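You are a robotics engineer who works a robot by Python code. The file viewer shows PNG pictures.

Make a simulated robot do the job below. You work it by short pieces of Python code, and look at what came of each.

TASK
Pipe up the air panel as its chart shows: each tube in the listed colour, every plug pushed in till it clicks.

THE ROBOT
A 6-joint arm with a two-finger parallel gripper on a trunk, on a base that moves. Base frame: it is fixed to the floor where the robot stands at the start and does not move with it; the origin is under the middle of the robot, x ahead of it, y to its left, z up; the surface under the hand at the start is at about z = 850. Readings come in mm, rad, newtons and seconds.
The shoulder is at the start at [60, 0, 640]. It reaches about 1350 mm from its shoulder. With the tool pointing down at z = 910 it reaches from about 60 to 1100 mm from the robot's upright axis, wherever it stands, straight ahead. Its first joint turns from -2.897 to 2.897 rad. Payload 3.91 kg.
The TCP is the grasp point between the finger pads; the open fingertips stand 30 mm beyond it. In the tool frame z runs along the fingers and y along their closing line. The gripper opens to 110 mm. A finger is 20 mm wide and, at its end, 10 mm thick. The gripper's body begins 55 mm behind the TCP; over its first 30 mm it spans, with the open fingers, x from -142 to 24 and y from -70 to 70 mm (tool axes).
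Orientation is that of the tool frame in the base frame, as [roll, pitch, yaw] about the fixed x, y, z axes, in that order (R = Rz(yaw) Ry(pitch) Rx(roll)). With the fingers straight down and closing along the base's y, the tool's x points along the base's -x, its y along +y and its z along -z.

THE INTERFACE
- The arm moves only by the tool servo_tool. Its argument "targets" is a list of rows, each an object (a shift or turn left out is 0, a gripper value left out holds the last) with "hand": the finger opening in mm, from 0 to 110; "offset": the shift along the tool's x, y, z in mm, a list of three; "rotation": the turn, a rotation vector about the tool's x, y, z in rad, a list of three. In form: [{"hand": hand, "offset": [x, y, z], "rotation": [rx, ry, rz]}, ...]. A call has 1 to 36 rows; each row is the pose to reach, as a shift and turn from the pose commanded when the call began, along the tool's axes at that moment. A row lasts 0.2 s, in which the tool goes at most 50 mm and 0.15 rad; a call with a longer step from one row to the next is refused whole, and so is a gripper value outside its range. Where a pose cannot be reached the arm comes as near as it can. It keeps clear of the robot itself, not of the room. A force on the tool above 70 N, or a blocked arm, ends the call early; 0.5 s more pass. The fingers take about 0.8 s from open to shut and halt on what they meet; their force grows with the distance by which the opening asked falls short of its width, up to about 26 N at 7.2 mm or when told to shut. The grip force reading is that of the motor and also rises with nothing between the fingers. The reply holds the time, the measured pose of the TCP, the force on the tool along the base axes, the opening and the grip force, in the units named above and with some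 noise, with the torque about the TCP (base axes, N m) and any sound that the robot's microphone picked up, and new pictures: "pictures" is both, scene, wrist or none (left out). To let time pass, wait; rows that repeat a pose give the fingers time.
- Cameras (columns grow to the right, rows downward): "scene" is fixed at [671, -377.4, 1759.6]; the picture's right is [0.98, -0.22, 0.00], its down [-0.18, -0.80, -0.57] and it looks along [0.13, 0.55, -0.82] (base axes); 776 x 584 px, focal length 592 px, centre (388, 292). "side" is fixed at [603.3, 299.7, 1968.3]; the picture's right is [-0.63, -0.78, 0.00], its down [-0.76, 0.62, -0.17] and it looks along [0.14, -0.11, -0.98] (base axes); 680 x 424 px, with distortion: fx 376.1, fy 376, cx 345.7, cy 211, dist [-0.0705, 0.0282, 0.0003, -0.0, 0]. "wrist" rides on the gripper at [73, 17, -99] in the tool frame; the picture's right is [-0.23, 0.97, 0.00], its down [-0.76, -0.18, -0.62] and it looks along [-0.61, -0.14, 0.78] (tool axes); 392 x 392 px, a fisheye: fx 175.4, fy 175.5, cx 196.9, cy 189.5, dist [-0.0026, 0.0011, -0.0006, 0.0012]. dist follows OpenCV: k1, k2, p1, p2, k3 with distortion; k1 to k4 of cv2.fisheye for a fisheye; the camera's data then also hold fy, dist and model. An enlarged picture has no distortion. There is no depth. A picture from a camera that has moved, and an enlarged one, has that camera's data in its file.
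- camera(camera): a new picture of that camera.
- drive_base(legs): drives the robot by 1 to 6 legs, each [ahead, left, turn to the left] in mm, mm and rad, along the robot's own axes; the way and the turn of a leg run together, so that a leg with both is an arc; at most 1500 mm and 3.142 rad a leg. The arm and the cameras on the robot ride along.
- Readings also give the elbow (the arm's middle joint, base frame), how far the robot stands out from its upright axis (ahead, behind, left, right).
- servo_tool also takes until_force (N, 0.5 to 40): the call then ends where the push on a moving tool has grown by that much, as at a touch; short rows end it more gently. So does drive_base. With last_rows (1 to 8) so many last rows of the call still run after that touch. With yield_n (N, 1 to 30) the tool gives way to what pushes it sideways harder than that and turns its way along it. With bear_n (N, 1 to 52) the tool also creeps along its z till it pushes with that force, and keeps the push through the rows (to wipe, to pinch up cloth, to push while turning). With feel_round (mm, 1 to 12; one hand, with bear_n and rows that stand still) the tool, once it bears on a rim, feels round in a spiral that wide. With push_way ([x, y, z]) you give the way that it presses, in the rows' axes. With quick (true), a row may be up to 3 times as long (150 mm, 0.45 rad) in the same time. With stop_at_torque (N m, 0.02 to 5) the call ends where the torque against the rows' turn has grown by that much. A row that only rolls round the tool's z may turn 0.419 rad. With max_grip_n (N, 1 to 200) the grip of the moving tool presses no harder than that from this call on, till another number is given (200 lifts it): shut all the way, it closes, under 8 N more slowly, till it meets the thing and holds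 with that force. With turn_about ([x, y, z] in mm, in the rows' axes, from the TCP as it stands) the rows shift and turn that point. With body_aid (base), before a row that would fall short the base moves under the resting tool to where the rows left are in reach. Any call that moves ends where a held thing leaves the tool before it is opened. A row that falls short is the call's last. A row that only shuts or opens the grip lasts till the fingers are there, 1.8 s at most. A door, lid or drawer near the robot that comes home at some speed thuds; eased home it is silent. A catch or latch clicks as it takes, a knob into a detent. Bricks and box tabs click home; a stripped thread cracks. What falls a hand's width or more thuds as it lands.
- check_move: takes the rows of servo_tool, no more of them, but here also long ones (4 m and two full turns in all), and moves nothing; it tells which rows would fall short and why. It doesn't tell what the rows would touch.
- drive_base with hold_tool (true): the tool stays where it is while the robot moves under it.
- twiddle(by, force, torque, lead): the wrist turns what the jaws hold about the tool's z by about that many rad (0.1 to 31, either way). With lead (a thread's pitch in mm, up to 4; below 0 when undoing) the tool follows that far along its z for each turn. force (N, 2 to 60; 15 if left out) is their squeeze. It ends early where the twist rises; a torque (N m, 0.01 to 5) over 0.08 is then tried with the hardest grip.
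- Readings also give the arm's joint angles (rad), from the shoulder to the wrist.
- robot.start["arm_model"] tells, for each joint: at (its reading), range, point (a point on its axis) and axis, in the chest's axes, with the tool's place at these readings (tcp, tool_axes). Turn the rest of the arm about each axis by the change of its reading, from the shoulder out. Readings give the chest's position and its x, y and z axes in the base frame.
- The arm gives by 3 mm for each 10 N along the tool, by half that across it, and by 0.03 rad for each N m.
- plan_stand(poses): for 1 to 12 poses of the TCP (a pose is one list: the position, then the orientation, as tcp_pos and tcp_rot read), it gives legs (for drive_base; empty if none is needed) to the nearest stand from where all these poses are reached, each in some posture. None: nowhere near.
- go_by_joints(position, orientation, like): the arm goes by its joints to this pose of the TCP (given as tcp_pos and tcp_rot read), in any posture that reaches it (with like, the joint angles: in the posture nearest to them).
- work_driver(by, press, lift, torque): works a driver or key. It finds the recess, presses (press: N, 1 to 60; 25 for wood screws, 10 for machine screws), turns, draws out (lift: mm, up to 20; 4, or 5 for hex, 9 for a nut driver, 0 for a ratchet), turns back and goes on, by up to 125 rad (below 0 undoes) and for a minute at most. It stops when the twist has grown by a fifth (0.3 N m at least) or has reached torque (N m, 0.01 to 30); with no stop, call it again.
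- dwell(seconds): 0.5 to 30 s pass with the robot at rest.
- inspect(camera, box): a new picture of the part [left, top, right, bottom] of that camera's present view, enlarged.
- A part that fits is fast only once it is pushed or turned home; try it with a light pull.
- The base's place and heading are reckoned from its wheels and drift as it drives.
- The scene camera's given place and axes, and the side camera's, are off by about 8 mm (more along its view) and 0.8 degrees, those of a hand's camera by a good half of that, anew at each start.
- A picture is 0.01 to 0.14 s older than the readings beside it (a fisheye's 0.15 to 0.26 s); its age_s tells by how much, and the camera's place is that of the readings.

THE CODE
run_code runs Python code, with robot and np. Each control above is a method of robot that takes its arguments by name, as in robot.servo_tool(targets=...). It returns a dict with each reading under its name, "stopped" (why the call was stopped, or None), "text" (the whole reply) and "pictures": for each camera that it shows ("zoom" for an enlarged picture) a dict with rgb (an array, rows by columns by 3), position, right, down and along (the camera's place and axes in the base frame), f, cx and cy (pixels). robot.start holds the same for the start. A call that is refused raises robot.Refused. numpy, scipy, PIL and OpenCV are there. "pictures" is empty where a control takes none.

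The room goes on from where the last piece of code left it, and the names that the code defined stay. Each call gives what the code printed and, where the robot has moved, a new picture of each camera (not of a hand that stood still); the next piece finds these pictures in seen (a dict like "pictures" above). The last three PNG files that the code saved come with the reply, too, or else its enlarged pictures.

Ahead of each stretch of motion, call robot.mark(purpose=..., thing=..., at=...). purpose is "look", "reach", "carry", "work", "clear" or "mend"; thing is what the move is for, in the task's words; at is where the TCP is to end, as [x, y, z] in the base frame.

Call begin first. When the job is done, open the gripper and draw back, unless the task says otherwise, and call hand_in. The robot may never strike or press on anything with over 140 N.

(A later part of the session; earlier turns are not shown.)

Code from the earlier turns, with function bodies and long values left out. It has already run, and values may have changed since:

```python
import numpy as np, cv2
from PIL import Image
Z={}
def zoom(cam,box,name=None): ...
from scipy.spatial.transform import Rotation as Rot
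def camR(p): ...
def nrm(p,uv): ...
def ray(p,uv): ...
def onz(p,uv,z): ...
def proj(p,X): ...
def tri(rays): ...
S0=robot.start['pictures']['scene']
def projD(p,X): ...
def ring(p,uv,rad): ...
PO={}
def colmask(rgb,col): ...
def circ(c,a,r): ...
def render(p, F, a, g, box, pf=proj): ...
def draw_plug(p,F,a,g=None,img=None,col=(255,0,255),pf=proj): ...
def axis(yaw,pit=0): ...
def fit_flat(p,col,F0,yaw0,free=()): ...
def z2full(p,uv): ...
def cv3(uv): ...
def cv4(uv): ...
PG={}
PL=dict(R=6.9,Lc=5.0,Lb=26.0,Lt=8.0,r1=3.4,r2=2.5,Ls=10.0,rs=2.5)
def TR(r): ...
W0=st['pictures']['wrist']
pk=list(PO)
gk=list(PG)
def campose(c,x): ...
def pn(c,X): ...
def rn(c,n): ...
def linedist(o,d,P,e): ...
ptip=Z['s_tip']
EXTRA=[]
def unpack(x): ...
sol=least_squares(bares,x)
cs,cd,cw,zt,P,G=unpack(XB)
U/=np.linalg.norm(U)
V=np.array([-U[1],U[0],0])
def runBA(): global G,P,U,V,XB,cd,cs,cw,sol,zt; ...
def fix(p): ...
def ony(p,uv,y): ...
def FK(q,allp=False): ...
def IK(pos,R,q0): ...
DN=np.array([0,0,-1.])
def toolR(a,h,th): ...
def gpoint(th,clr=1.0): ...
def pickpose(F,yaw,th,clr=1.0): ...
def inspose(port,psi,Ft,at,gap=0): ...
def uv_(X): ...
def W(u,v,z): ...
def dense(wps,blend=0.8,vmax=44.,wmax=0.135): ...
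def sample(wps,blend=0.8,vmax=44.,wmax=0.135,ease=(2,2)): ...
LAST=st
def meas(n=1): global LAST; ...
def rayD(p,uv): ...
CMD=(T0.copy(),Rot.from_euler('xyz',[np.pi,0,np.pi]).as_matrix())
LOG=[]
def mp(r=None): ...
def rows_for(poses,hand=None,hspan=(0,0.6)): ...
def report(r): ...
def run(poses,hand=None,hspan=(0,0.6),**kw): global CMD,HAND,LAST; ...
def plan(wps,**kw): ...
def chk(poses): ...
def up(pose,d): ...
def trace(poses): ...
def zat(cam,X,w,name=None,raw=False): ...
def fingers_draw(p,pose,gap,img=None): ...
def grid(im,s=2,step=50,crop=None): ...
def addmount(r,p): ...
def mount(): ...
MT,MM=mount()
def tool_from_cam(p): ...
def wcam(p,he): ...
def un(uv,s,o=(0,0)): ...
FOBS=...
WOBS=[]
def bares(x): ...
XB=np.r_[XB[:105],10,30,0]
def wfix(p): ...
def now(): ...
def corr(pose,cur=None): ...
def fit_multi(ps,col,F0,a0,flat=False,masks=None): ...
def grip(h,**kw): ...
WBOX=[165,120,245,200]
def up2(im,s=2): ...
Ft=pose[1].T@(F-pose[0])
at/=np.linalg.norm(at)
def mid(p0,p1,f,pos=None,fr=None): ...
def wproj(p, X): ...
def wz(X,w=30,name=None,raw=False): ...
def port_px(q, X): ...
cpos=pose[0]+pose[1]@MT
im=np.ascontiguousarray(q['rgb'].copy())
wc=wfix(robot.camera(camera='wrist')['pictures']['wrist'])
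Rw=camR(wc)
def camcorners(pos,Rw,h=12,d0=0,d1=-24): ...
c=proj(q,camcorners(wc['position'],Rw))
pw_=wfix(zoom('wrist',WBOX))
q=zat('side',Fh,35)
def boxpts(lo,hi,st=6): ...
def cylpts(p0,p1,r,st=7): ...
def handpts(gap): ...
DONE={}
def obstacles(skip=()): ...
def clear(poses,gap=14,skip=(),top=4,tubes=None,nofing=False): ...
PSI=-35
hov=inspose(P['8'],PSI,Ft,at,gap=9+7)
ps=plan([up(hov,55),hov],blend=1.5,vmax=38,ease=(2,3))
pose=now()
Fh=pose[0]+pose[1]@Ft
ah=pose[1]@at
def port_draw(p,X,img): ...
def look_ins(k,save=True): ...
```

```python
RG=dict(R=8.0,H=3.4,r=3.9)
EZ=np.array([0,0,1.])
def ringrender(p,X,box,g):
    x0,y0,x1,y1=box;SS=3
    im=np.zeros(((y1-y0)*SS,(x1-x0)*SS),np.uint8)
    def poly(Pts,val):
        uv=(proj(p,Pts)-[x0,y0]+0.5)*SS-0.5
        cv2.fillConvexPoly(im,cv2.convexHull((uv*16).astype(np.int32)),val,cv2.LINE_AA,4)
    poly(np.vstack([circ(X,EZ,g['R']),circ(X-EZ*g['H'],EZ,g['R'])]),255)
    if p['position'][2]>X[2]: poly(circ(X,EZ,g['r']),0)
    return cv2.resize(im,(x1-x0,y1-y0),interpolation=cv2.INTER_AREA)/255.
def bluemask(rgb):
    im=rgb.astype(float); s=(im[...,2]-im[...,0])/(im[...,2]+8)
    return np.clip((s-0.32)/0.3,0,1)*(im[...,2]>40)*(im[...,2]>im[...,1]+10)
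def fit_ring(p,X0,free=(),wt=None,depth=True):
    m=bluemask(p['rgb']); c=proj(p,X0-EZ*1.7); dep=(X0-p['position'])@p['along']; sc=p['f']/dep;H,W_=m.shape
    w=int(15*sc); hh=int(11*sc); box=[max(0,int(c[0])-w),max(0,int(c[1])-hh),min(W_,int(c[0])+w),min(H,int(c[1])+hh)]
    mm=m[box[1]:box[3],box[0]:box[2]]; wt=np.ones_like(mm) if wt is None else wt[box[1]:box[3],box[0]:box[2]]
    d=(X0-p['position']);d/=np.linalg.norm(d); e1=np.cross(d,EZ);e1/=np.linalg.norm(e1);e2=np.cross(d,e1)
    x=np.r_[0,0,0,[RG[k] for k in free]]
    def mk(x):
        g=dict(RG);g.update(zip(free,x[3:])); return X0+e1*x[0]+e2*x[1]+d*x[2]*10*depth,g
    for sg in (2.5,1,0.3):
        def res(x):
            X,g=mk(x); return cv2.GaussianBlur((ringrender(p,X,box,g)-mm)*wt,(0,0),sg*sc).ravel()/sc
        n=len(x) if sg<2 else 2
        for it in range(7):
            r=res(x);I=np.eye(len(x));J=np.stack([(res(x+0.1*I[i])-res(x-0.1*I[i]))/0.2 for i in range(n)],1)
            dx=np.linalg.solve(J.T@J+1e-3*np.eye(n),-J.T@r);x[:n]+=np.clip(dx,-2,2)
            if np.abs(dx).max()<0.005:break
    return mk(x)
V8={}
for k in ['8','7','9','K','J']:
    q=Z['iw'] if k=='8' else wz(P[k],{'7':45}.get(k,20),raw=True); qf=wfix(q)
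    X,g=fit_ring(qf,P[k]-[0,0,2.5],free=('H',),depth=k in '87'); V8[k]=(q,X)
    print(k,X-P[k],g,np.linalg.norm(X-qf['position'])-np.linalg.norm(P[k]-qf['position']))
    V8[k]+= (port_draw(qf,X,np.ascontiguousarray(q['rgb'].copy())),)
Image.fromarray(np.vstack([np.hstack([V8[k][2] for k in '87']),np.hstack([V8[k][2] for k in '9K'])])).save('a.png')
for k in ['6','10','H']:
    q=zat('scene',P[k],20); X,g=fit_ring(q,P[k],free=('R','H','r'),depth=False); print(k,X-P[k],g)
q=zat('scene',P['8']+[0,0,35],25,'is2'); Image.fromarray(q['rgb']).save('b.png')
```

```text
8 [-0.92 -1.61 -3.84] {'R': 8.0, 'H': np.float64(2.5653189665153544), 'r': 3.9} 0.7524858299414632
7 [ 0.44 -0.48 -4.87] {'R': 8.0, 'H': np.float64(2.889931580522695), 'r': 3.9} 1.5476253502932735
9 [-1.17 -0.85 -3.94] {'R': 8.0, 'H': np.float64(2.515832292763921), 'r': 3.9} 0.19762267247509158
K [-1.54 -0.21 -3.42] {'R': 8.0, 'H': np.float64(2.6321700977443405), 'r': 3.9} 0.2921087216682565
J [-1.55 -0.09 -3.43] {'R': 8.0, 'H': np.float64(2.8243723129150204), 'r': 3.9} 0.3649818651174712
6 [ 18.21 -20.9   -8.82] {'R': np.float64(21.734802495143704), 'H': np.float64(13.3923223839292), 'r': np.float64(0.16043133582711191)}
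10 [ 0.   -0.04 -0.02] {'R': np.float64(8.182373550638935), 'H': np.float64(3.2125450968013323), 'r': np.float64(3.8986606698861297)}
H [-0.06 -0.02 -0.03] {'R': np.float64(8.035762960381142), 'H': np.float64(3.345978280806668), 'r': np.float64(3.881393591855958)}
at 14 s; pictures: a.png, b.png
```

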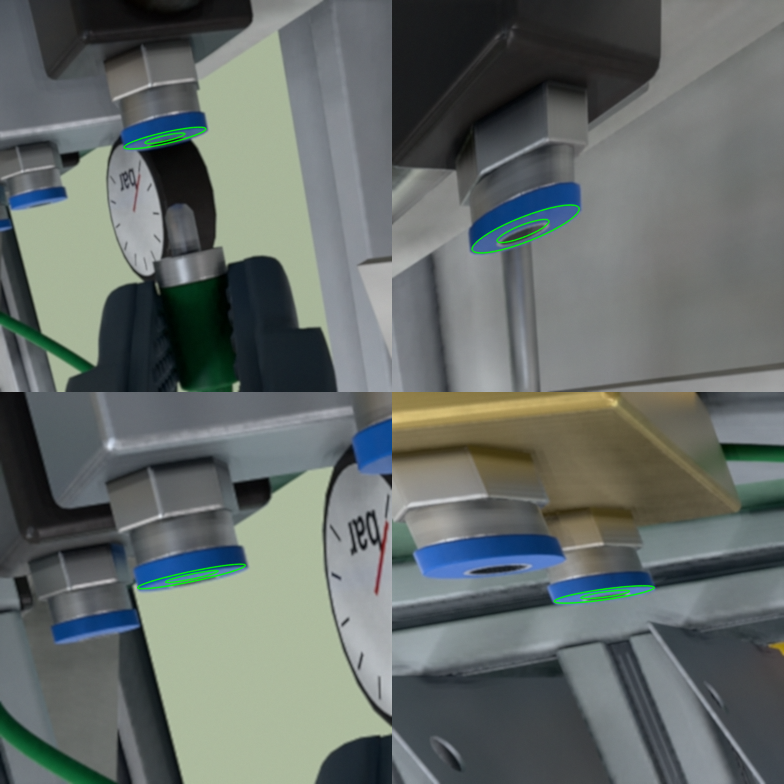

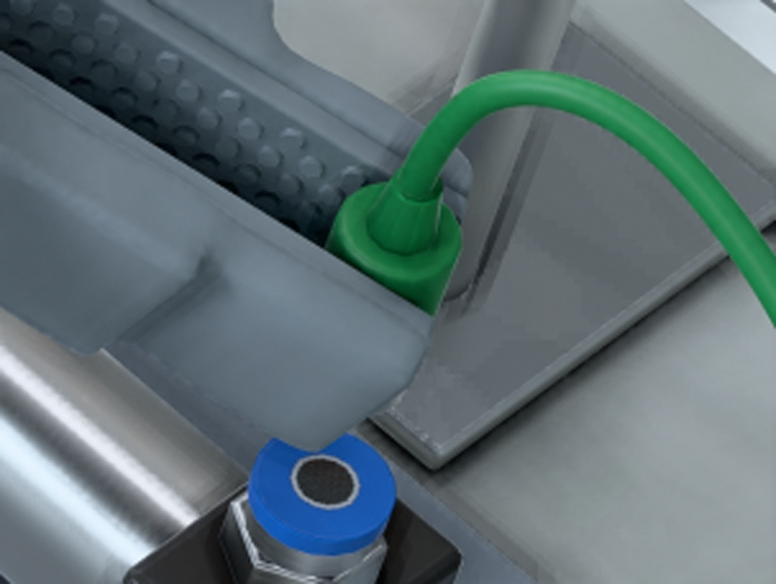

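```python
RG['H']=2.8
for k in V8: WOBS.append((V8[k][0],'P',k,nrm(V8[k][0],proj(wfix(V8[k][0]),V8[k][1])),0.15 if k in '87' else 0.25))
addmount(LAST,Z['iw'])
tp8=tool_from_cam(Z['iw'])
TOBS=[('s',Z['iw'],Ft-at*26,nrm(Z['is2'],(399.5,231.5)),0.3)]
def vkey(p): return tuple(np.round(p['position'],0))
VIEWS=[]
def vidx(p):
    k=vkey(p)
    for i,v in enumerate(VIEWS):
        if np.linalg.norm(np.array(v)-k)<2: return i
    VIEWS.append(k); return len(VIEWS)-1
for o in WOBS: vidx(o[0])
VS=[(0.6,2.5)]*40
def vcorr(x,i,T):
    d=x[108+6*i:114+6*i]; dR=Rot.from_rotvec(d[3:]/1000).as_matrix(); return dR,T+d[:3]-dR@T
def bares(x):
    cs,cd,cw,zt,P,G=unpack(x); r=[]; he=x[12:18]; pw,pz,pg=x[105:108]
    for o in (0,6): r+=list(x[o:o+3]/7)+list(x[o+3:o+6]/12)
    r+=list(x[12:15]/4)+list(x[15:18]/8)+[(zt-850)/6]+list(x[101:105]/0.2)+[(pw-10)/1.0,(pz-30)/0.4,pg/0.7]
    for k in pk:
        for c,t in ((cs,'s'),(cd,'d')):
            n,z=pn(c,P[k]); r+=list((n-PO[k][t])*z/0.15)
    for k in gk:
        for c,t,s in ((cs,'s',0.25),(cd,'d',0.25)):
            if t in PG[k]:
                n,z=pn(c,G[k]); r+=list((n-PG[k][t])*z/s)
    cache={}
    def wc(p):
        i=vidx(p)
        if i not in cache:
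            c=wcam(p,he); tp=tool_from_cam(p); dR,dt=vcorr(x,i,tp[0])
            cache[i]=((dR@c[0]+dt,c[1]@dR.T),(dR@tp[0]+dt,dR@tp[1]))
        return cache[i]
    for p,t,k,n0,s in WOBS:
        X=(G if t=='G' else P)[k]; c=wc(p)[0]; n,z=pn(c,X); r+=list((n-n0)*z*z/np.linalg.norm(X-c[0])/s)
    for cam,p,tp,(sx,sy),gap,n0,s in FOBS:
        c,tp=wc(p or Z['h1w'])
        if cam=='s': c=cs
        n,z=pn(c,tp[0]+tp[1]@[sx*pw,sy*(gap/2+pg),pz]); r+=list((n-n0)*z/s)
    for cam,p,Xt,n0,s in TOBS:
        c,tp=wc(p); c={'s':cs,'d':cd,'w':c}[cam]
        n,z=pn(c,tp[0]+tp[1]@Xt); r+=list((n-n0)*z/s)
    tp=wc(W0)[1]
    for uv in ((380,522),(460,507.5)):
        r.append(linedist(cs[0],rn(cs,nrm(ptip,uv)),tp[0]+tp[1]@[0,-63,28],tp[1][:,0])/1.5)
    for uv in ((306,440),(317,470)):
        r.append(linedist(cs[0],rn(cs,nrm(ptip,uv)),tp[0]+tp[1]@[pw,-63,20],tp[1][:,2])/1.0)
    for f in EXTRA: r+=list(f(cs,cd,P,G,zt))
    for i in range(len(VIEWS)): r+=list(x[108+6*i:111+6*i]/VS[i][0])+list(x[111+6*i:114+6*i]/VS[i][1])
    return np.array(r)
XB=np.r_[XB[:108],np.zeros(6*len(VIEWS))]
runBA(); print(XB[105:108]); print(XB[108:].reshape(-1,6))
dR,dt=vcorr(XB,vidx(Z['iw']),tp8[0]); Fh=dR@(tp8[0]+tp8[1]@Ft)+dt; print('F-port',Fh-P['8'])
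print('wrist only',tp8[0]+tp8[1]@Ft-fit_ring(wfix(Z['iw']),P['8'])[0])
```

```text
cost 91.83364583310066 293 [ -7.62   6.07  -6.39   2.56   2.33 -28.16   0.41  -0.57 -13.12   4.41   4.53  11.64  -3.92   2.91  -4.15  -0.31   4.22  -3.82 850.19 901.48 911.54] A [779.89 543.95 901.48] K [1014.21   24.35  901.45]
[ 9.83 29.68  0.9 ]
[[ 0.15 -0.33  0.51  0.82 -3.24 -0.66]
 [ 0.02 -0.36  0.37  0.53  0.93 -0.25]
 [-0.7   0.04 -0.99 -1.7   3.53  0.44]
 [ 0.57  0.61  0.25 -0.01 -1.05  0.33]]
F-port [-1.47  0.64 21.62]
wrist only [-4.09  3.28 21.82]
at 14 s; pictures: none, as the robot has not moved
```

```python
d=P['8']-Fh
def shift(v): return (CMD[0]+np.array(v,float),CMD[1])
robot.mark(purpose='work',thing='green plug into port 8',at=[float(v) for v in CMD[0]+d])
ps=[shift([d[0]*0.6,d[1]*0.6,-4]),shift([d[0],d[1],-8]),shift([d[0],d[1],-11])]+[shift([d[0],d[1],-z]) for z in (13,14.5,16,17.5)]
r=run(ps,until_force=4)
def look_ins(k,n='a.png'):
    pose=now(); Fh=pose[0]+pose[1]@Ft; ah=pose[1]@at
    pw_=wfix(zoom('wrist',[165,115,231,181],'iw')); q=zat('scene',P[k]+[0,0,18],22,'is')
    A=up2(pw_['rgb'],584/392)[:584]; B=q['rgb'][:,140:640]
    Image.fromarray(np.hstack([A,B])).save(n)
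    print('F-port',Fh-P[k],'axis',ah*1000)
look_ins('8')
```

```text
t 15.5 pos [1063.7  175.1  945.1] err [-1.28  0.66  7.  ] rot err(mrad) [-1.4  4.1 -6.6] F [0.2, -0.3, -0.6] gap 12.7 26.3 q [-0.32  0.55  1.26 -1.23  0.9   1.55] stop stopped in row 6: the force on the tool changed by as much as was asked; the commanded pose now lies on the row's line, as far along as the tool got
    ["joints allow a turn about the tool's z of: [1.396, -4.538]", "stopped in row 6: the force on the tool changed by as much as was asked; the commanded pose now lies on the row's line, as far along as the tool got"]
F-port [ 0.36 -0.66  9.76] axis [  -3.74    0.66 -999.99]
at 16 s; pictures: scene, wrist, side, a.png
```

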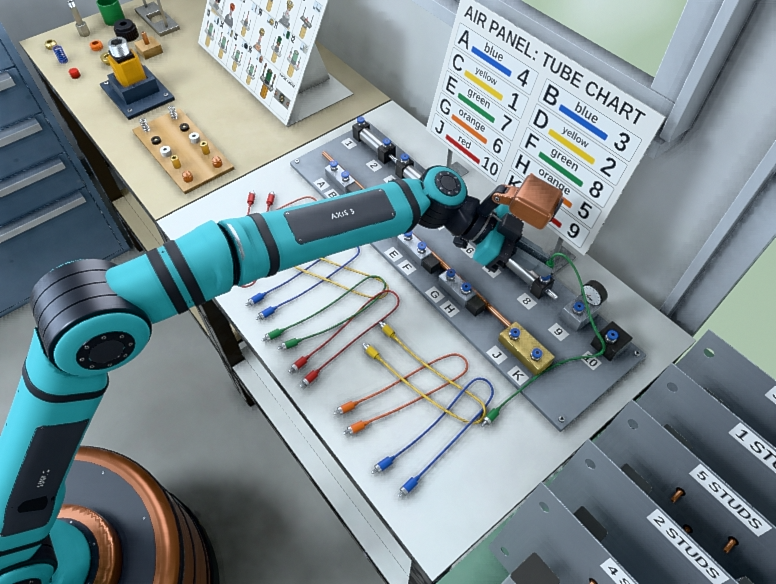

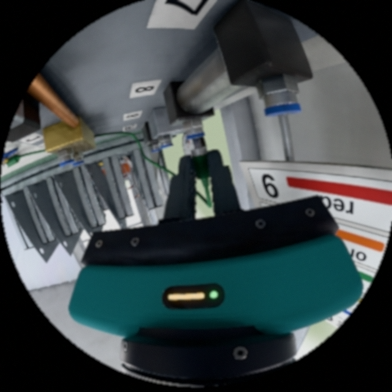

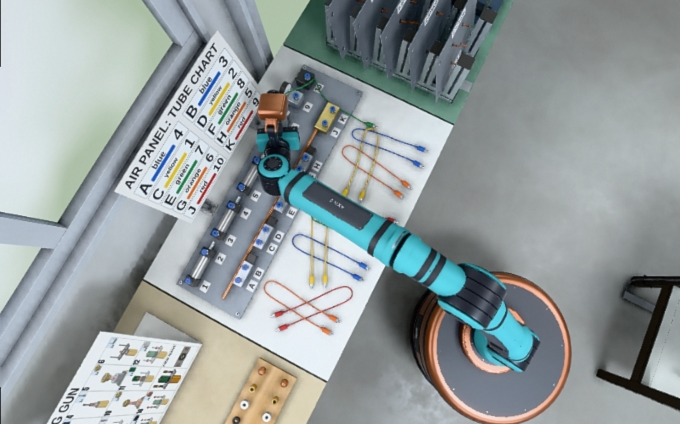

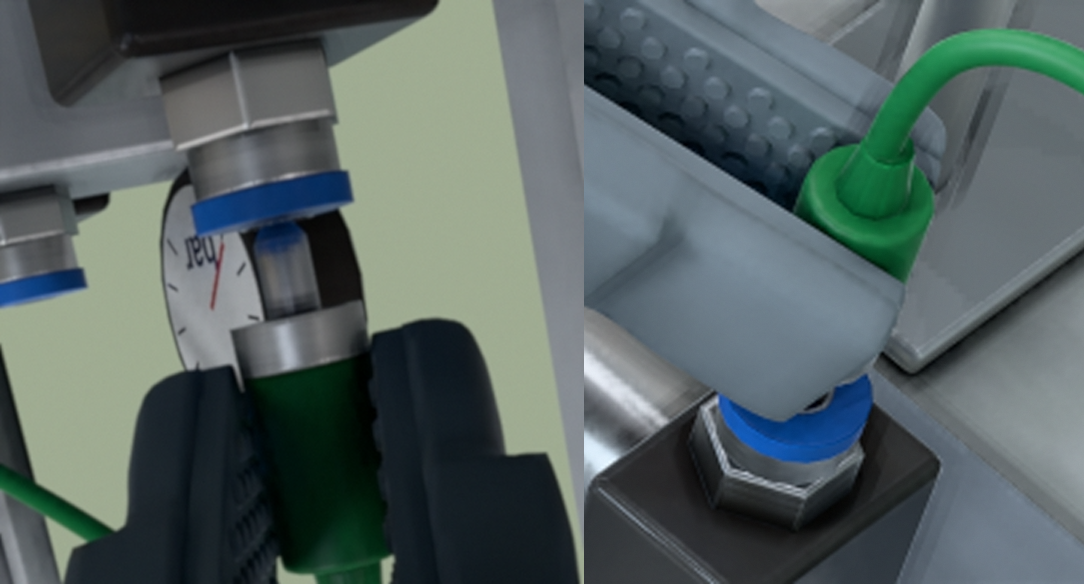

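```python
def fingermask(p,pose,gap=14,grow=1.2,F=None):
    m=np.ones(p['rgb'].shape[:2],np.float32)
    side=np.sign((p['position']-pose[0])@pose[1][:,1])
    for lo,hi in (([-10-grow,gap/2-0.5,-55],[10+grow,gap/2+10+grow,30+grow]),([-10-grow,gap/2,-55],[10+grow,gap/2+15+grow,3])):
        pts=boxpts(lo,hi,100)*[1,side,1]
        cv2.fillConvexPoly(m,cv2.convexHull(proj(p,pts@pose[1].T+pose[0]).astype(np.int32)),0)
    return m
def fit_shift(p,col,F0,a,dirs,wt):
    m=colmask(p['rgb'],col); c=proj(p,F0-a*21); sc=p['f']/((F0-p['position'])@p['along']); w=int(20*sc);H,W_=m.shape
    box=[max(0,int(c[0])-w),max(0,int(c[1])-w),min(W_,int(c[0])+w),min(H,int(c[1])+w)]
    mm=m[box[1]:box[3],box[0]:box[2]]; wt=wt[box[1]:box[3],box[0]:box[2]].copy()
    x=np.zeros(len(dirs)); dirs=np.array(dirs)
    for sg in (1.5,0.6,0.25):
        sil=render(p,F0+x@dirs,a,PL,box); near=cv2.dilate((sil>0.5).astype(np.uint8),np.ones((int(sc*(1.5+2*sg))*2+1,)*2,np.uint8))
        tip=proj(p,F0+x@dirs-a*39)-box[:2]; w2=(wt*near).astype(np.float32); cv2.circle(w2,(int(tip[0]),int(tip[1])),int(4*sc),0,-1)
        res=lambda x: cv2.GaussianBlur((render(p,F0+x@dirs,a,PL,box)-mm)*w2,(0,0),sg*sc)[::2,::2].ravel()/sc
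        for it in range(6):
            r=res(x);I=np.eye(len(x));J=np.stack([(res(x+0.15*d)-res(x-0.15*d))/0.3 for d in I],1)
            dx=np.linalg.solve(J.T@J+1e-3*I,-J.T@r);x+=np.clip(dx,-2,2)
            if np.abs(dx).max()<0.01:break
    return x
pose=now(); Fh=pose[0]+pose[1]@Ft; ah=pose[1]@at; yv=pose[1][:,1]; hv=np.cross(ah,yv)
qw=wfix(Z['iw']); qs=fix(Z['is'])
xw=fit_shift(qw,'green',Fh,ah,[yv,ah],fingermask(qw,pose)); print('plug in wrist (y,a)',xw)
Xr,_=fit_ring(qw,P['8'],depth=False); dw=Fh+xw@[yv,ah]-Xr; print('wrist: plug-port y,z',dw@yv,dw[2])
F1=np.array([Fh[0],Fh[1],P['8'][2]+dw[2]])
xs=fit_shift(qs,'green',F1,ah,[yv,hv],fingermask(qs,pose)); F2=F1+xs@[yv,hv]; print('scene: plug-port y,h',(F2-P['8'])@yv,(F2-P['8'])@hv)
Image.fromarray(np.hstack([up2(port_draw(qw,Xr,draw_plug(qw,Fh+xw@[yv,ah],ah)),584/392)[:584],port_draw(qs,P['8'],draw_plug(qs,F2,ah))[:,140:640]])).save('a.png')
```

```text
plug in wrist (y,a) [  3.89 -17.09]
wrist: plug-port y,z 4.169169359532692 26.499432716359365
scene: plug-port y,h -15.258372048612388 -0.9632154094681867
at 17 s; pictures: a.png
```

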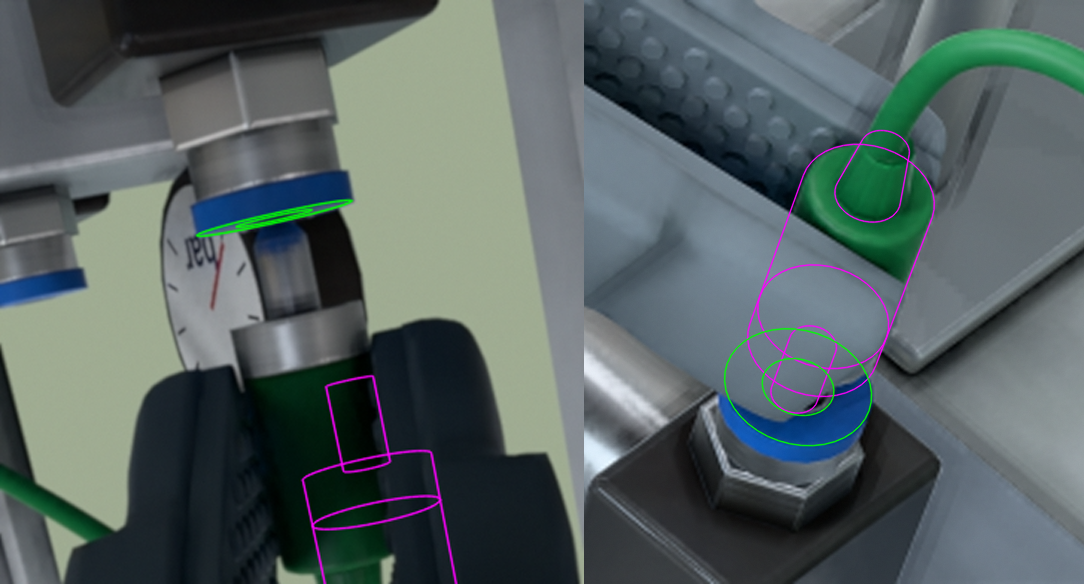

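```python
def measure(k,col,name='a.png',scene=True):
    pose=now(); Fh=pose[0]+pose[1]@Ft; ah=pose[1]@at; yv=pose[1][:,1]; hv=np.cross(ah,yv)
    qw=wfix(zoom('wrist',[162,108,234,180],'iw'))
    wt=np.ones((392,392),np.float32)
    cv2.fillConvexPoly(wt,cv2.convexHull(proj(qw,np.vstack([circ(Fh-ah*30,ah,25),circ(Fh-ah*0.0,ah,25)*0+circ(Fh-ah*2,ah,9)])).astype(np.int32)),0)
    Xr,_=fit_ring(qw,P[k],depth=False,wt=wt); dw=Fh-Xr
    print('model  y,h,z',np.array([(Fh-P[k])@yv,(Fh-P[k])@hv,(Fh-P[k])[2]]),' wrist y,z',np.array([dw@yv,dw[2]]))
    A=up2(port_draw(qw,Xr,draw_plug(qw,Fh,ah)),584/392)[:584]
    qs=zat('scene',P[k]+[0,0,dw[2]*0.5+14],25,'is'); F1=Fh+np.array([0,0,P[k][2]+dw[2]-Fh[2]]); ds=None; B=qs['rgb']
    if scene:
        xs=fit_shift(qs,col,F1,ah,[yv,hv],fingermask(qs,(pose[0]+F1-Fh,pose[1]))); F2=F1+xs@[yv,hv]; ds=np.array([(F2-P[k])@yv,(F2-P[k])@hv]); print('scene y,h',ds)
        B=port_draw(qs,P[k],draw_plug(qs,F2,ah))
    Image.fromarray(np.hstack([A,B[:,140:640]])).save(name)
    return dict(y=dw@yv,z=dw[2],ds=ds,yv=yv,hv=hv,hm=(Fh-P[k])@hv)
m=measure('8','green')
print(LOG[-2][0][0],tp8[0],now()[0])
```

```text
model  y,h,z [-0.37  0.64  9.74]  wrist y,z [0.07 9.78]
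scene y,h [-0.83 -0.39]
[1063.51  175.08  955.6 ] [1061.54  174.41  957.53] [1064.13  173.92  945.93]
at 17 s; pictures: a.png
```

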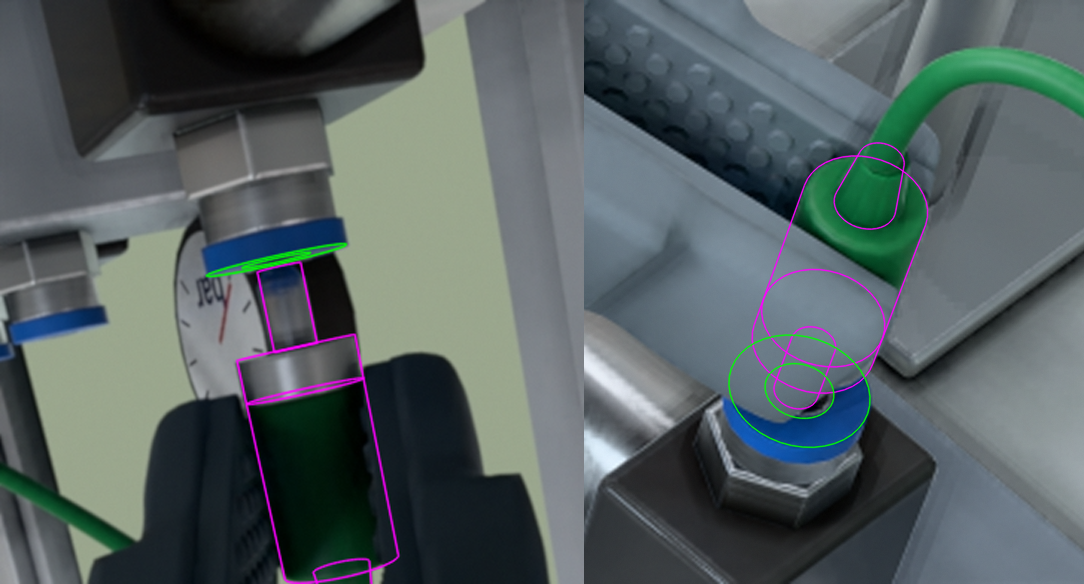

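```python
ERR=np.array([-1.0,0.0,1.5])
def resync():
    global CMD
    cur=now(); CMD=(np.array([CMD[0][0],CMD[0][1],cur[0][2]-ERR[2]]),CMD[1])
resync()
ps=[shift([0,0,-z]) for z in (1,2,3,4,5,6)]
r=run(ps,until_force=12)
print(r['wrist_torque'])
if r['stopped']: resync()
m=measure('8','green')
```

```text
t 18.3 pos [1065.   175.1  941.1] err [0.02 0.66 2.67] rot err(mrad) [-0.5 -8.8  3.9] F [3.5, 3.0, 5.6] gap 12.7 26.2 q [-0.32  0.55  1.28 -1.25  0.89  1.58] stop None
    ["joints allow a turn about the tool's z of: [1.396, -4.538]"]
[0.03, -0.23, 0.11]
model  y,h,z [0.36 0.47 6.94]  wrist y,z [0.28 6.83]
scene y,h [-0.87  0.12]
at 19 s; pictures: scene, wrist, side, a.png
```

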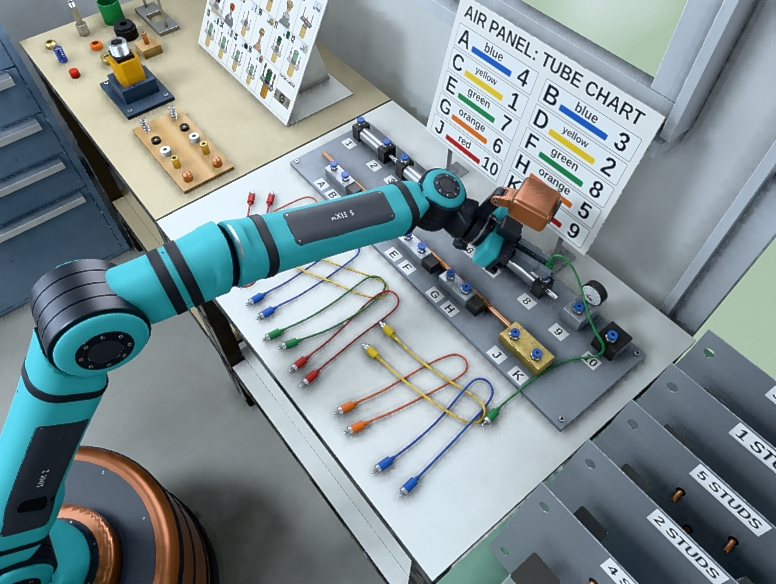

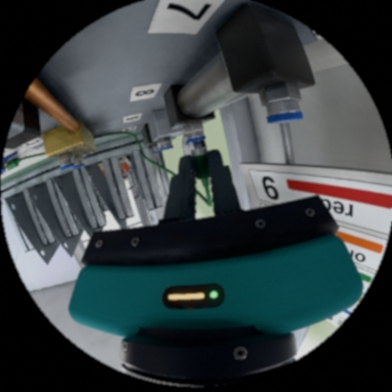

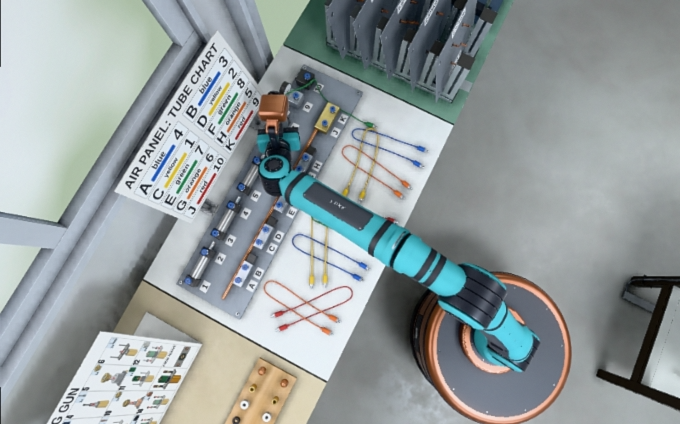

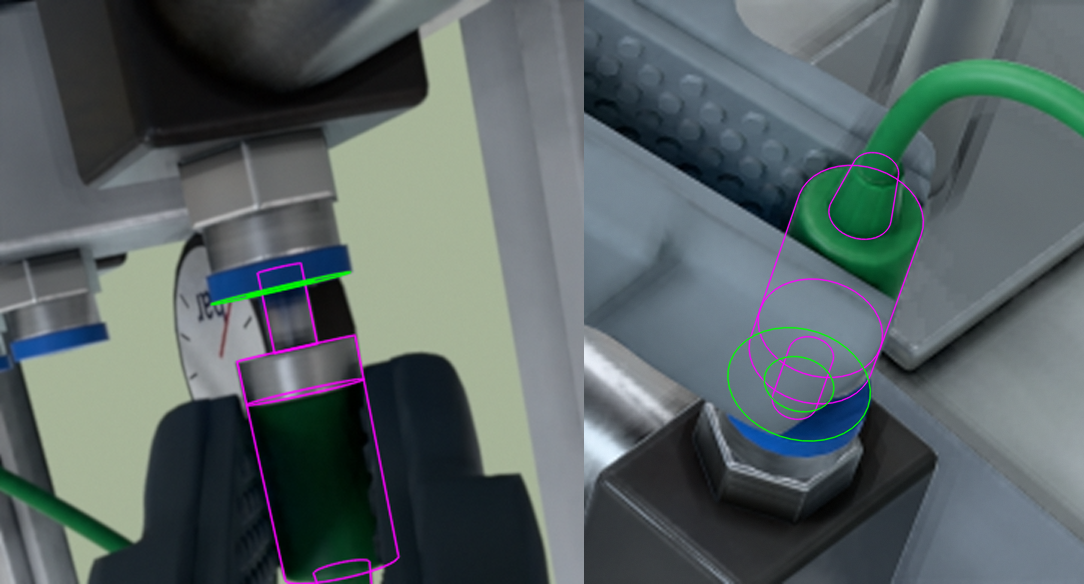

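```python
lat=m['yv']*0.6+m['hv']*0.2
ps=[shift(lat+[0,0,-z]) for z in (1.5,3,4.5,6,7,8)]
r=run(ps,until_force=18)
print(r['wrist_torque'])
if r['stopped']: resync()
m=measure('8','green')
```

```text
t 22.8 pos [1064.2  174.7  933.6] err [-1.29 -0.12  3.16] rot err(mrad) [-4.5 -9.6  0.5] F [4.5, 1.5, 10.5] gap 12.7 25.4 q [-0.32  0.55  1.28 -1.26  0.88  1.59] stop None
    ["joints allow a turn about the tool's z of: [1.396, -4.538]", 'heard: snap']
[-0.1, -0.31, 0.06]
model  y,h,z [ 0.54 -0.   -0.63]  wrist y,z [0.32 0.39]
scene y,h [-0.96  0.01]
at 23 s; pictures: scene, wrist, side, a.png
```

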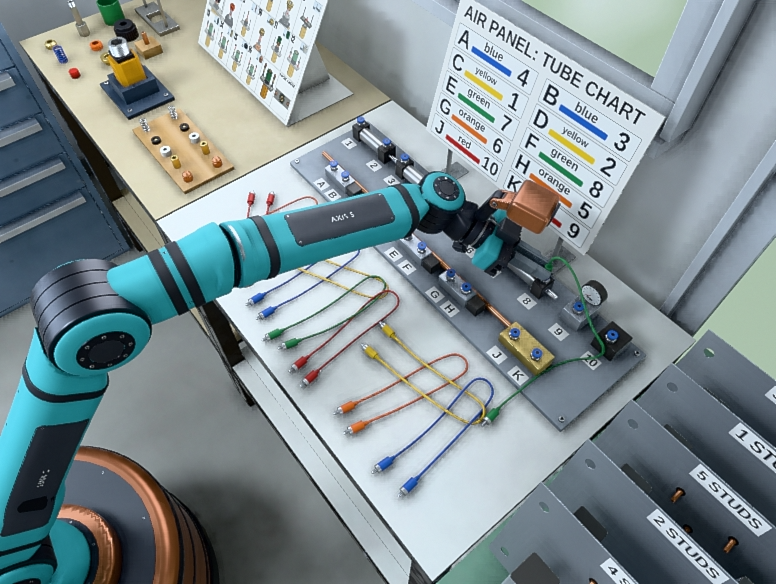

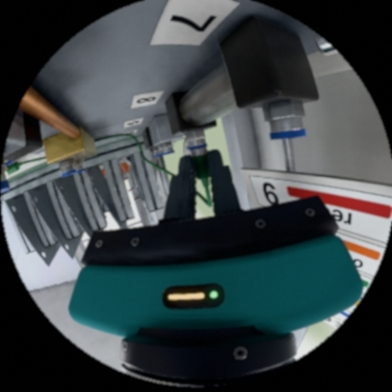

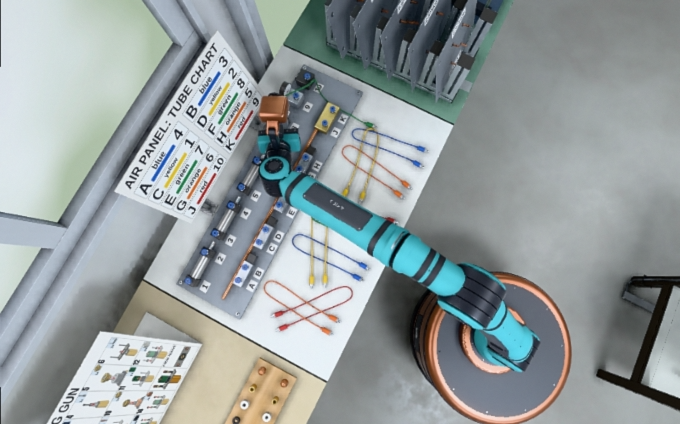

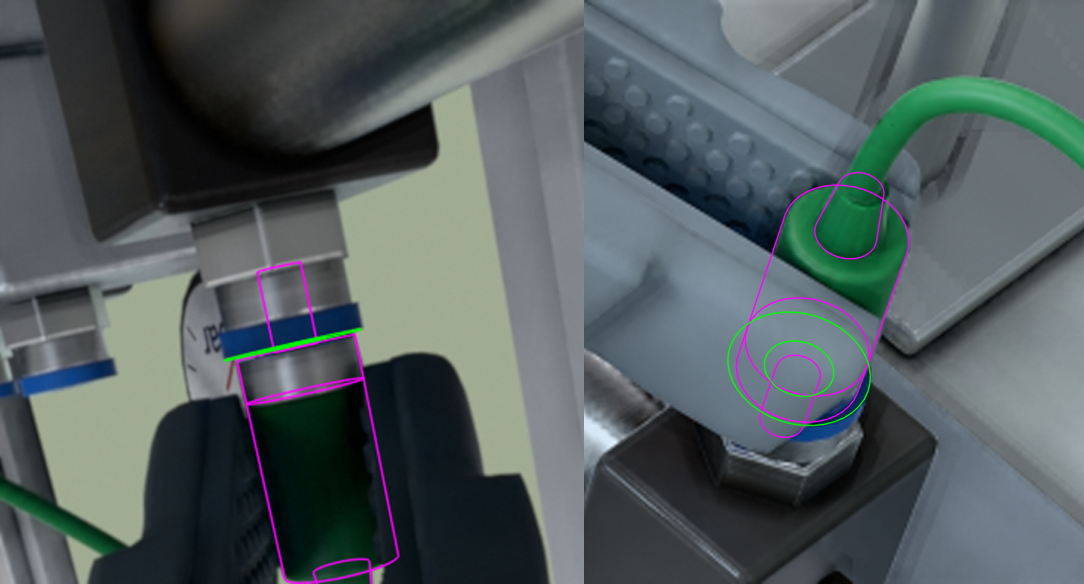

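```python
r=run([shift([0.3,0,1.5]),shift([0.5,0,2.8])]); print(r['wrist_torque'])
def find_plug(col,uv_tip,uv_rear,z=None,use_side=True,name='b.png'):
    SF=fix(S0); z=z or zt+7
    T=onz(SF,uv_tip,z);B=onz(SF,uv_rear,z); a=(T-B)/np.linalg.norm(T-B); F=T-a*9
    ps=[zat('scene',F-a*15,50)]+([zat('side',F-a*15,42)] if use_side else [])
    F,a=fit_multi(ps,col,F,a,flat=not use_side)
    Image.fromarray(np.hstack([draw_plug(p,F,a)[p['rgb'].shape[0]//2-210:p['rgb'].shape[0]//2+210,100:-100] for p in ps])).save(name)
    print('F',F,'uv',uv_(F),'yaw',np.degrees(np.arctan2(a[1],a[0])).round(1),'pitch',np.degrees(np.arcsin(a[2])).round(1))
    return F,a
F,a=find_plug('green',(484,424),(499,409))
p=zoom('scene',[440,230,660,440]); Image.fromarray(p['rgb']).save('c.png')
```

```text
t 24.7 pos [1064.4  174.8  933.7] err [-1.59 -0.02  0.46] rot err(mrad) [-4.8 -5.8  0.8] F [1.9, 0.2, 5.7] gap 12.7 26.2 q [-0.32  0.55  1.28 -1.25  0.89  1.59] stop None
    ["joints allow a turn about the tool's z of: [1.396, -4.538]"]
[-0.09, -0.15, -0.01]
F [903.93 -51.82 857.11] uv [ 594.06 -132.01  857.11] yaw -149.2 pitch -1.8
at 25 s; pictures: scene, wrist, side, b.png, c.png
```

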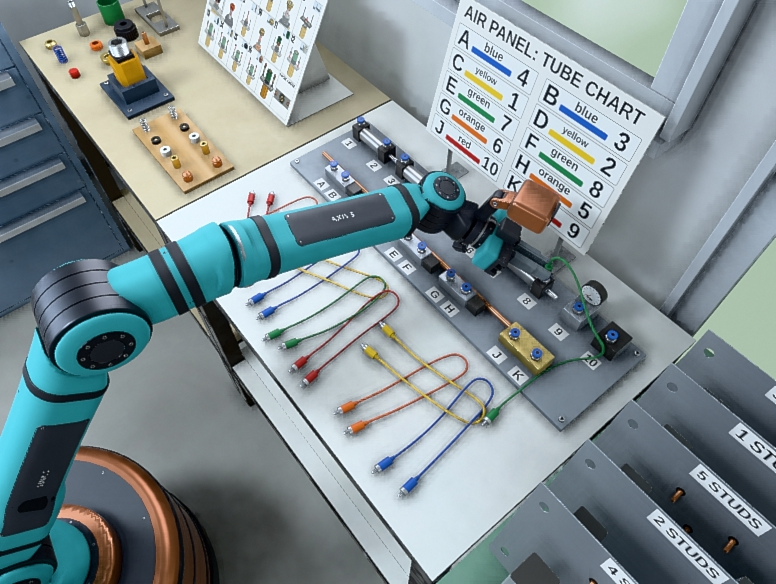

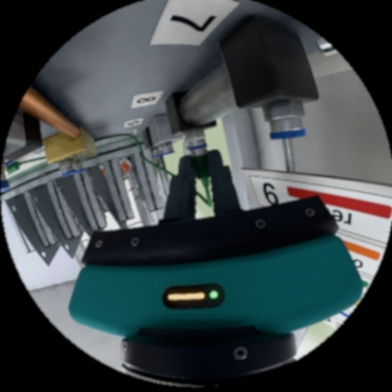

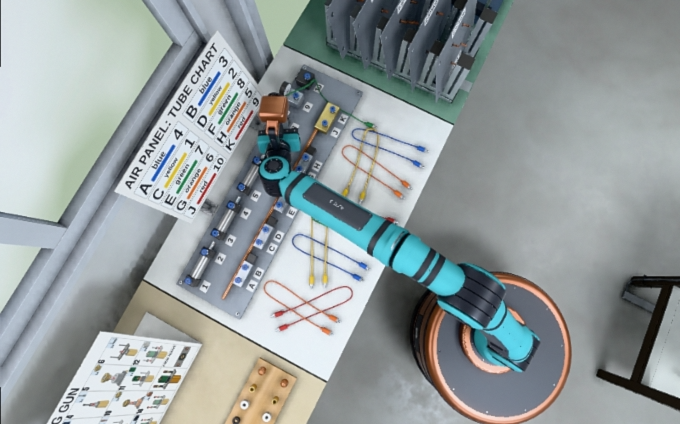

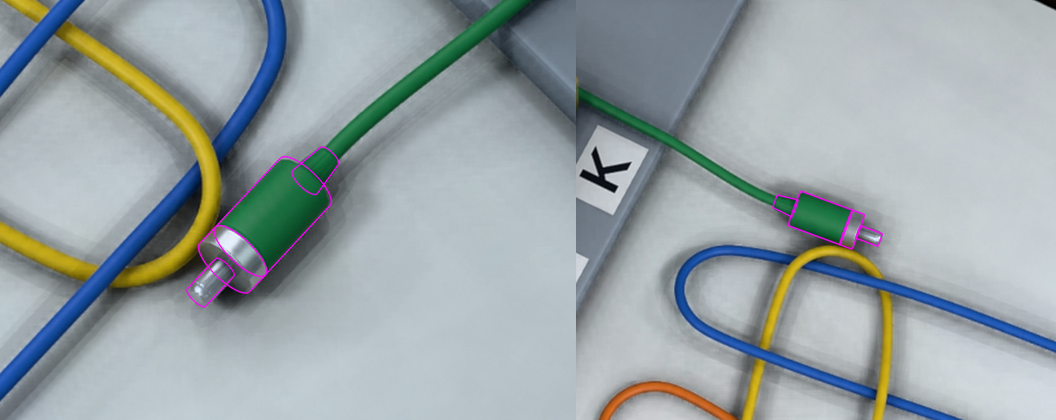

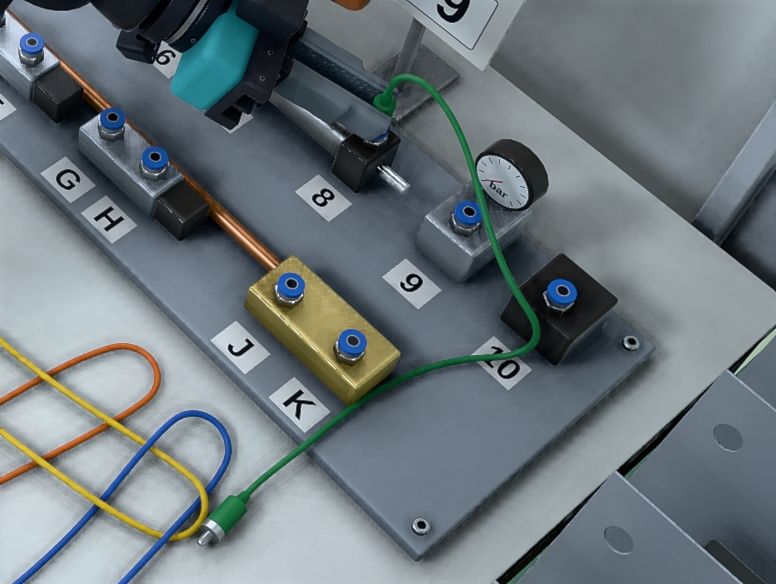

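```python
z0=now()[0][2]
r=run([shift([0,0,2]),shift([0,0,3.6])]); print(r['wrist_torque'],'rose',now()[0][2]-z0)
m=measure('8','green',scene=False)
yaw=np.arctan2(a[1],a[0]); F[2]=zt+7
for th in (66,70,72,74,76):
    pp=pickpose(F-axis(yaw)*2.5+U*5,yaw,th,0.8); Ft2,at2=gpoint(th); Ft2=Ft2+at2*2.5
    print(th,clear([pp],gap=24,nofing=True,top=2),[(psi,clear([inspose(P['F'],psi,Ft2,at2)],skip=('F',),top=1)[0][:3]) for psi in (-25,-10,45)])
```

```text
t 25.4 pos [1064.7  174.7  934. ] err [-1.29 -0.12 -2.84] rot err(mrad) [ 1.3  5.8 -1.8] F [-1.3, 0.1, -4.2] gap 12.7 25.8 q [-0.32  0.55  1.28 -1.24  0.89  1.57] stop None
    ["joints allow a turn about the tool's z of: [1.396, -4.538]"]
[0.06, 0.06, -0.01] rose 0.9680305300590817
model  y,h,z [ 0.36  1.07 -0.48]  wrist y,z [ 0.33 -0.24]
66 [('orange', 'portK', -6.0, 0), ('orange', 'blkK', -2.7, 0)] [(-25, ('fing', 'portE', 14.3)), (-10, ('fing', 'portE', 14.3)), (45, ('fing', 'portE', 16.9))]
70 [('orange', 'portK', -3.5, 0), ('orange', 'blkK', 3.2, 0)] [(-25, ('fing', 'portE', 13.6)), (-10, ('fing', 'portE', 13.8)), (45, ('fing', 'portE', 16.4))]
72 [('orange', 'portK', -0.4, 0), ('orange', 'blkK', 7.2, 0)] [(-25, ('fing', 'portE', 13.1)), (-10, ('fing', 'portE', 13.5)), (45, ('cam', 'table', 14.2))]
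74 [('orange', 'portK', 2.3, 0), ('orange', 'blkJ', 11.1, 0)] [(-25, ('cam', 'table', 8.4)), (-10, ('cam', 'table', 8.4)), (45, ('cam', 'table', 8.4))]
76 [('orange', 'portK', 5.3, 0), ('orange', 'blkJ', 15.3, 0)] [(-25, ('cam', 'table', 2.6)), (-10, ('cam', 'table', 2.6)), (45, ('cam', 'table', 2.6))]
at 26 s; pictures: scene, wrist, side, a.png
```

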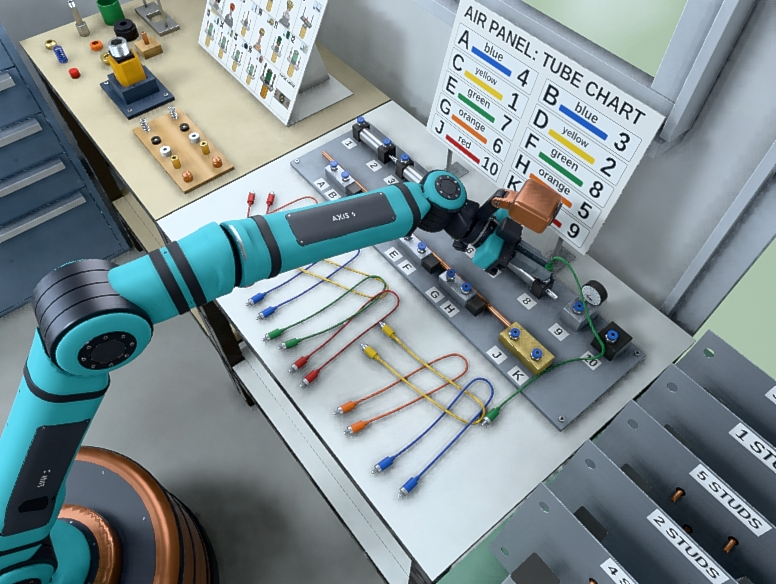

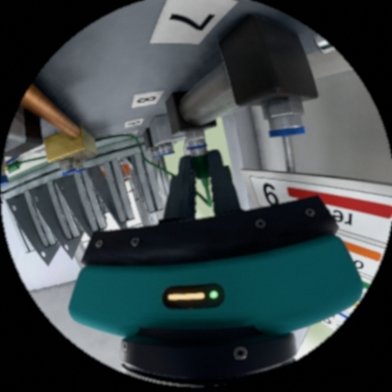

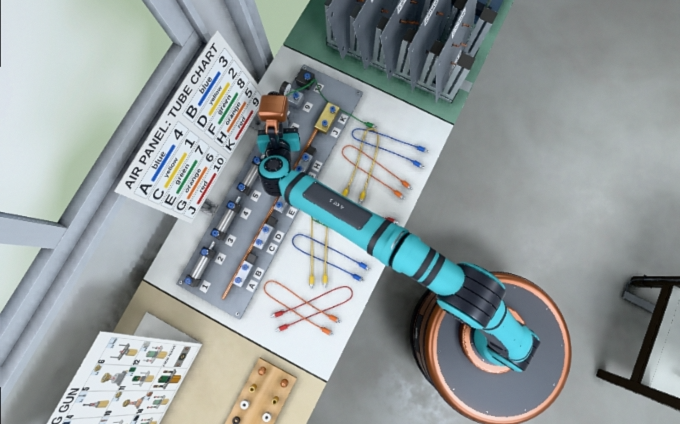

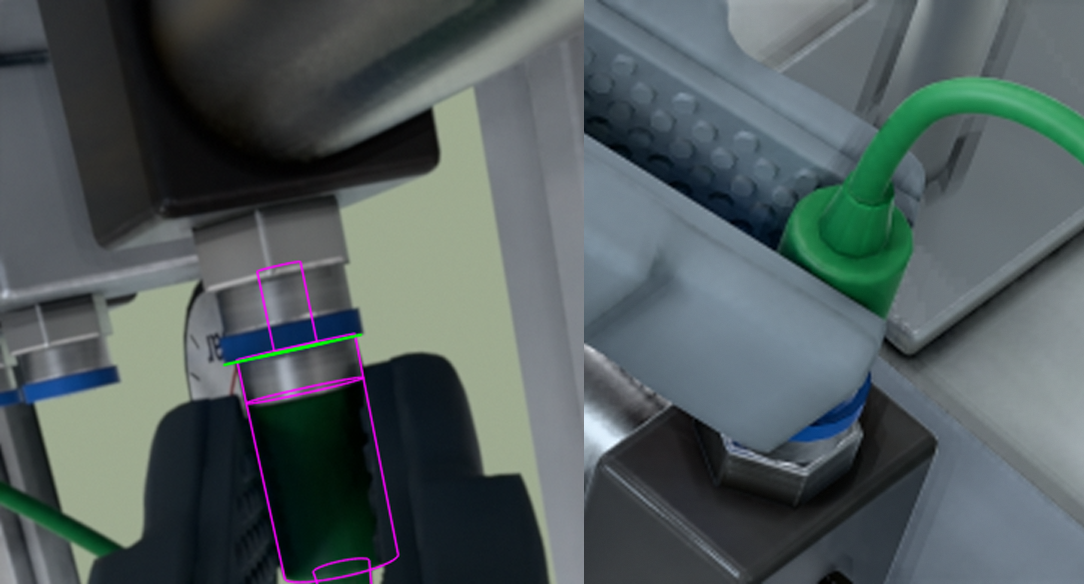

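```python
import time
DONE['8']='green'
TH=73; yawh=yaw-np.radians(2)
Rp=toolR(axis(yawh),DN,TH); yv=Rp[:,1]; print('y.U',yv@U)
pp=pickpose(F-axis(yaw)*2.0-yv*4.8,yawh,TH,0.8)
robot.mark(purpose='clear',thing='green plug in port 8',at=[float(v) for v in CMD[0]])
r=run([shift([0,0,-1.2])]*2,hand=28,hspan=(0,0.01))
hv=m['hv']
w1=(CMD[0]-hv*35+[0,0,22],CMD[1])
w2=mid(CMD,pp,0.5,pos=W(480,-40,1040),fr=0.35)
w3=up(pp,95); w4=up(pp,22)
ps=plan([w1,w2,w3,w4],blend=1.4); trace(ps); print(clear(ps[1:],gap=26))
robot.mark(purpose='reach',thing='green tube, second plug',at=[float(v) for v in pp[0]])
r=run(ps,hand=24,hspan=(0.4,0.8))
```

```text
y.U -0.996886199778998
t 26.2 pos [1063.   175.3  937.5] err [-2.99  0.48  1.86] rot err(mrad) [-1.4 -0.8 -3.2] F [-0.2, 0.0, 0.9] gap 27.9 0.1 q [-0.32  0.55  1.28 -1.24  0.89  1.58] stop None
    ["joints allow a turn about the tool's z of: [1.396, -4.538]"]
n 18 qmin [-0.33  0.33  0.96 -1.23  0.87 -0.53] qmax [ 0.02  0.59  1.34 -0.13  1.81  1.56] max step [0.04 0.05 0.05 0.17 0.11 0.24]
[('fing', 'port8', 11.6, 0), ('orange', 'portK', 21.2, 16), ('cam', 'portF', 21.3, 0), ('fing', 'table', 22.8, 16)]
t 31.0 pos [925.8 -45.9 905.4] err [-1.12 -1.32  0.79] rot err(mrad) [1.7 0.1 2.2] F [-0.9, -0.1, -0.5] gap 23.8 0.1 q [ 0.02  0.58  1.09 -0.15  1.73 -0.53] stop None
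    ["joints allow a turn about the tool's z of: [3.491, -2.443]"]
at 31 s; pictures: scene, wrist, side
```

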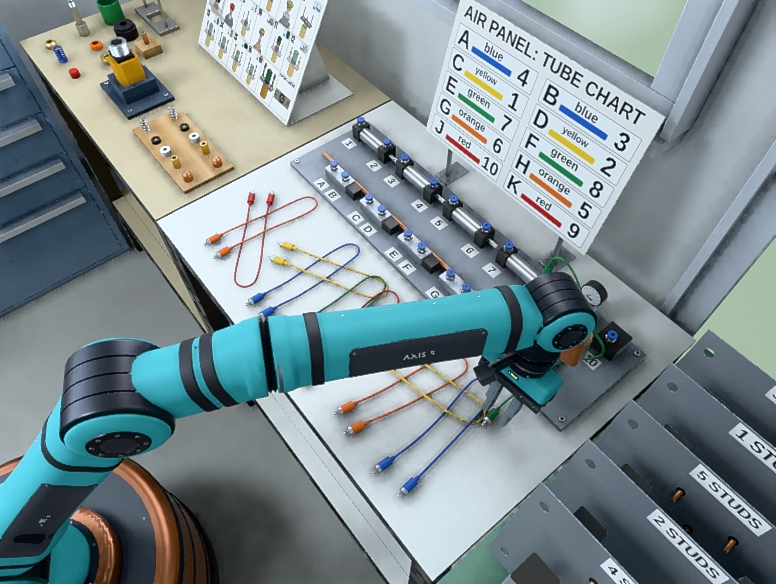

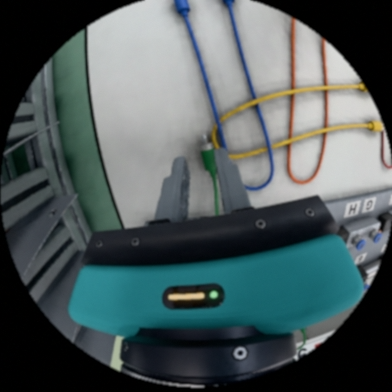

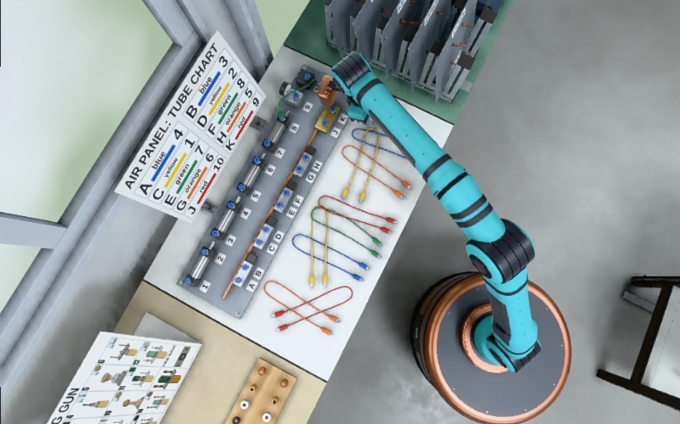

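```python
def pick_view(col,F,a,pp,gap,name='a.png',fit=True):
    time.sleep(0.3)
    qw=wz(F-a*14,36); qs=zat('scene',F-a*14,36)
    if fit:
        pose=now()
        F2,a2=fit_multi([qw],col,F,a,flat=True,masks=[handmask(qw,pose,gap)])
        print('wrist sees plug at',F2-F,'yaw',np.degrees(np.arctan2(a2[1],a2[0])-np.arctan2(a[1],a[0])).round(1))
    else: F2,a2=F,a
    d=F2-F
    A=up2(draw_plug(qw,F2,a2,img=fingers_draw(qw,(pp[0]+d,pp[1]),gap)),584/392)[:584]
    B=draw_plug(qs,F,a,img=fingers_draw(qs,pp,gap))[:,120:660]
    Image.fromarray(np.hstack([A,B])).save(name)
    return F2,a2
def handmask(p,pose,gap):
    m=np.ones(p['rgb'].shape[:2],np.float32); g=1.0
    for side in (1,-1):
        for lo,hi in (([-10-g,gap/2-0.5,-45],[10+g,gap/2+10+g,30+g]),([-10-g,gap/2,-45],[10+g,gap/2+15+g,3])):
            pts=boxpts(lo,hi,100)*[1,side,1]
            cv2.fillConvexPoly(m,cv2.convexHull(proj(p,pts@pose[1].T+pose[0]).astype(np.int32)),0)
    return m
F2,a2=pick_view('green',F,axis(yaw),pp,24)
q=zat('side',P['K']+[0,0,10],40); Image.fromarray(q['rgb']).save('b.png')
```

```text
wrist sees plug at [0.99 0.22 0.  ] yaw -0.8
at 31 s; pictures: a.png, b.png
```

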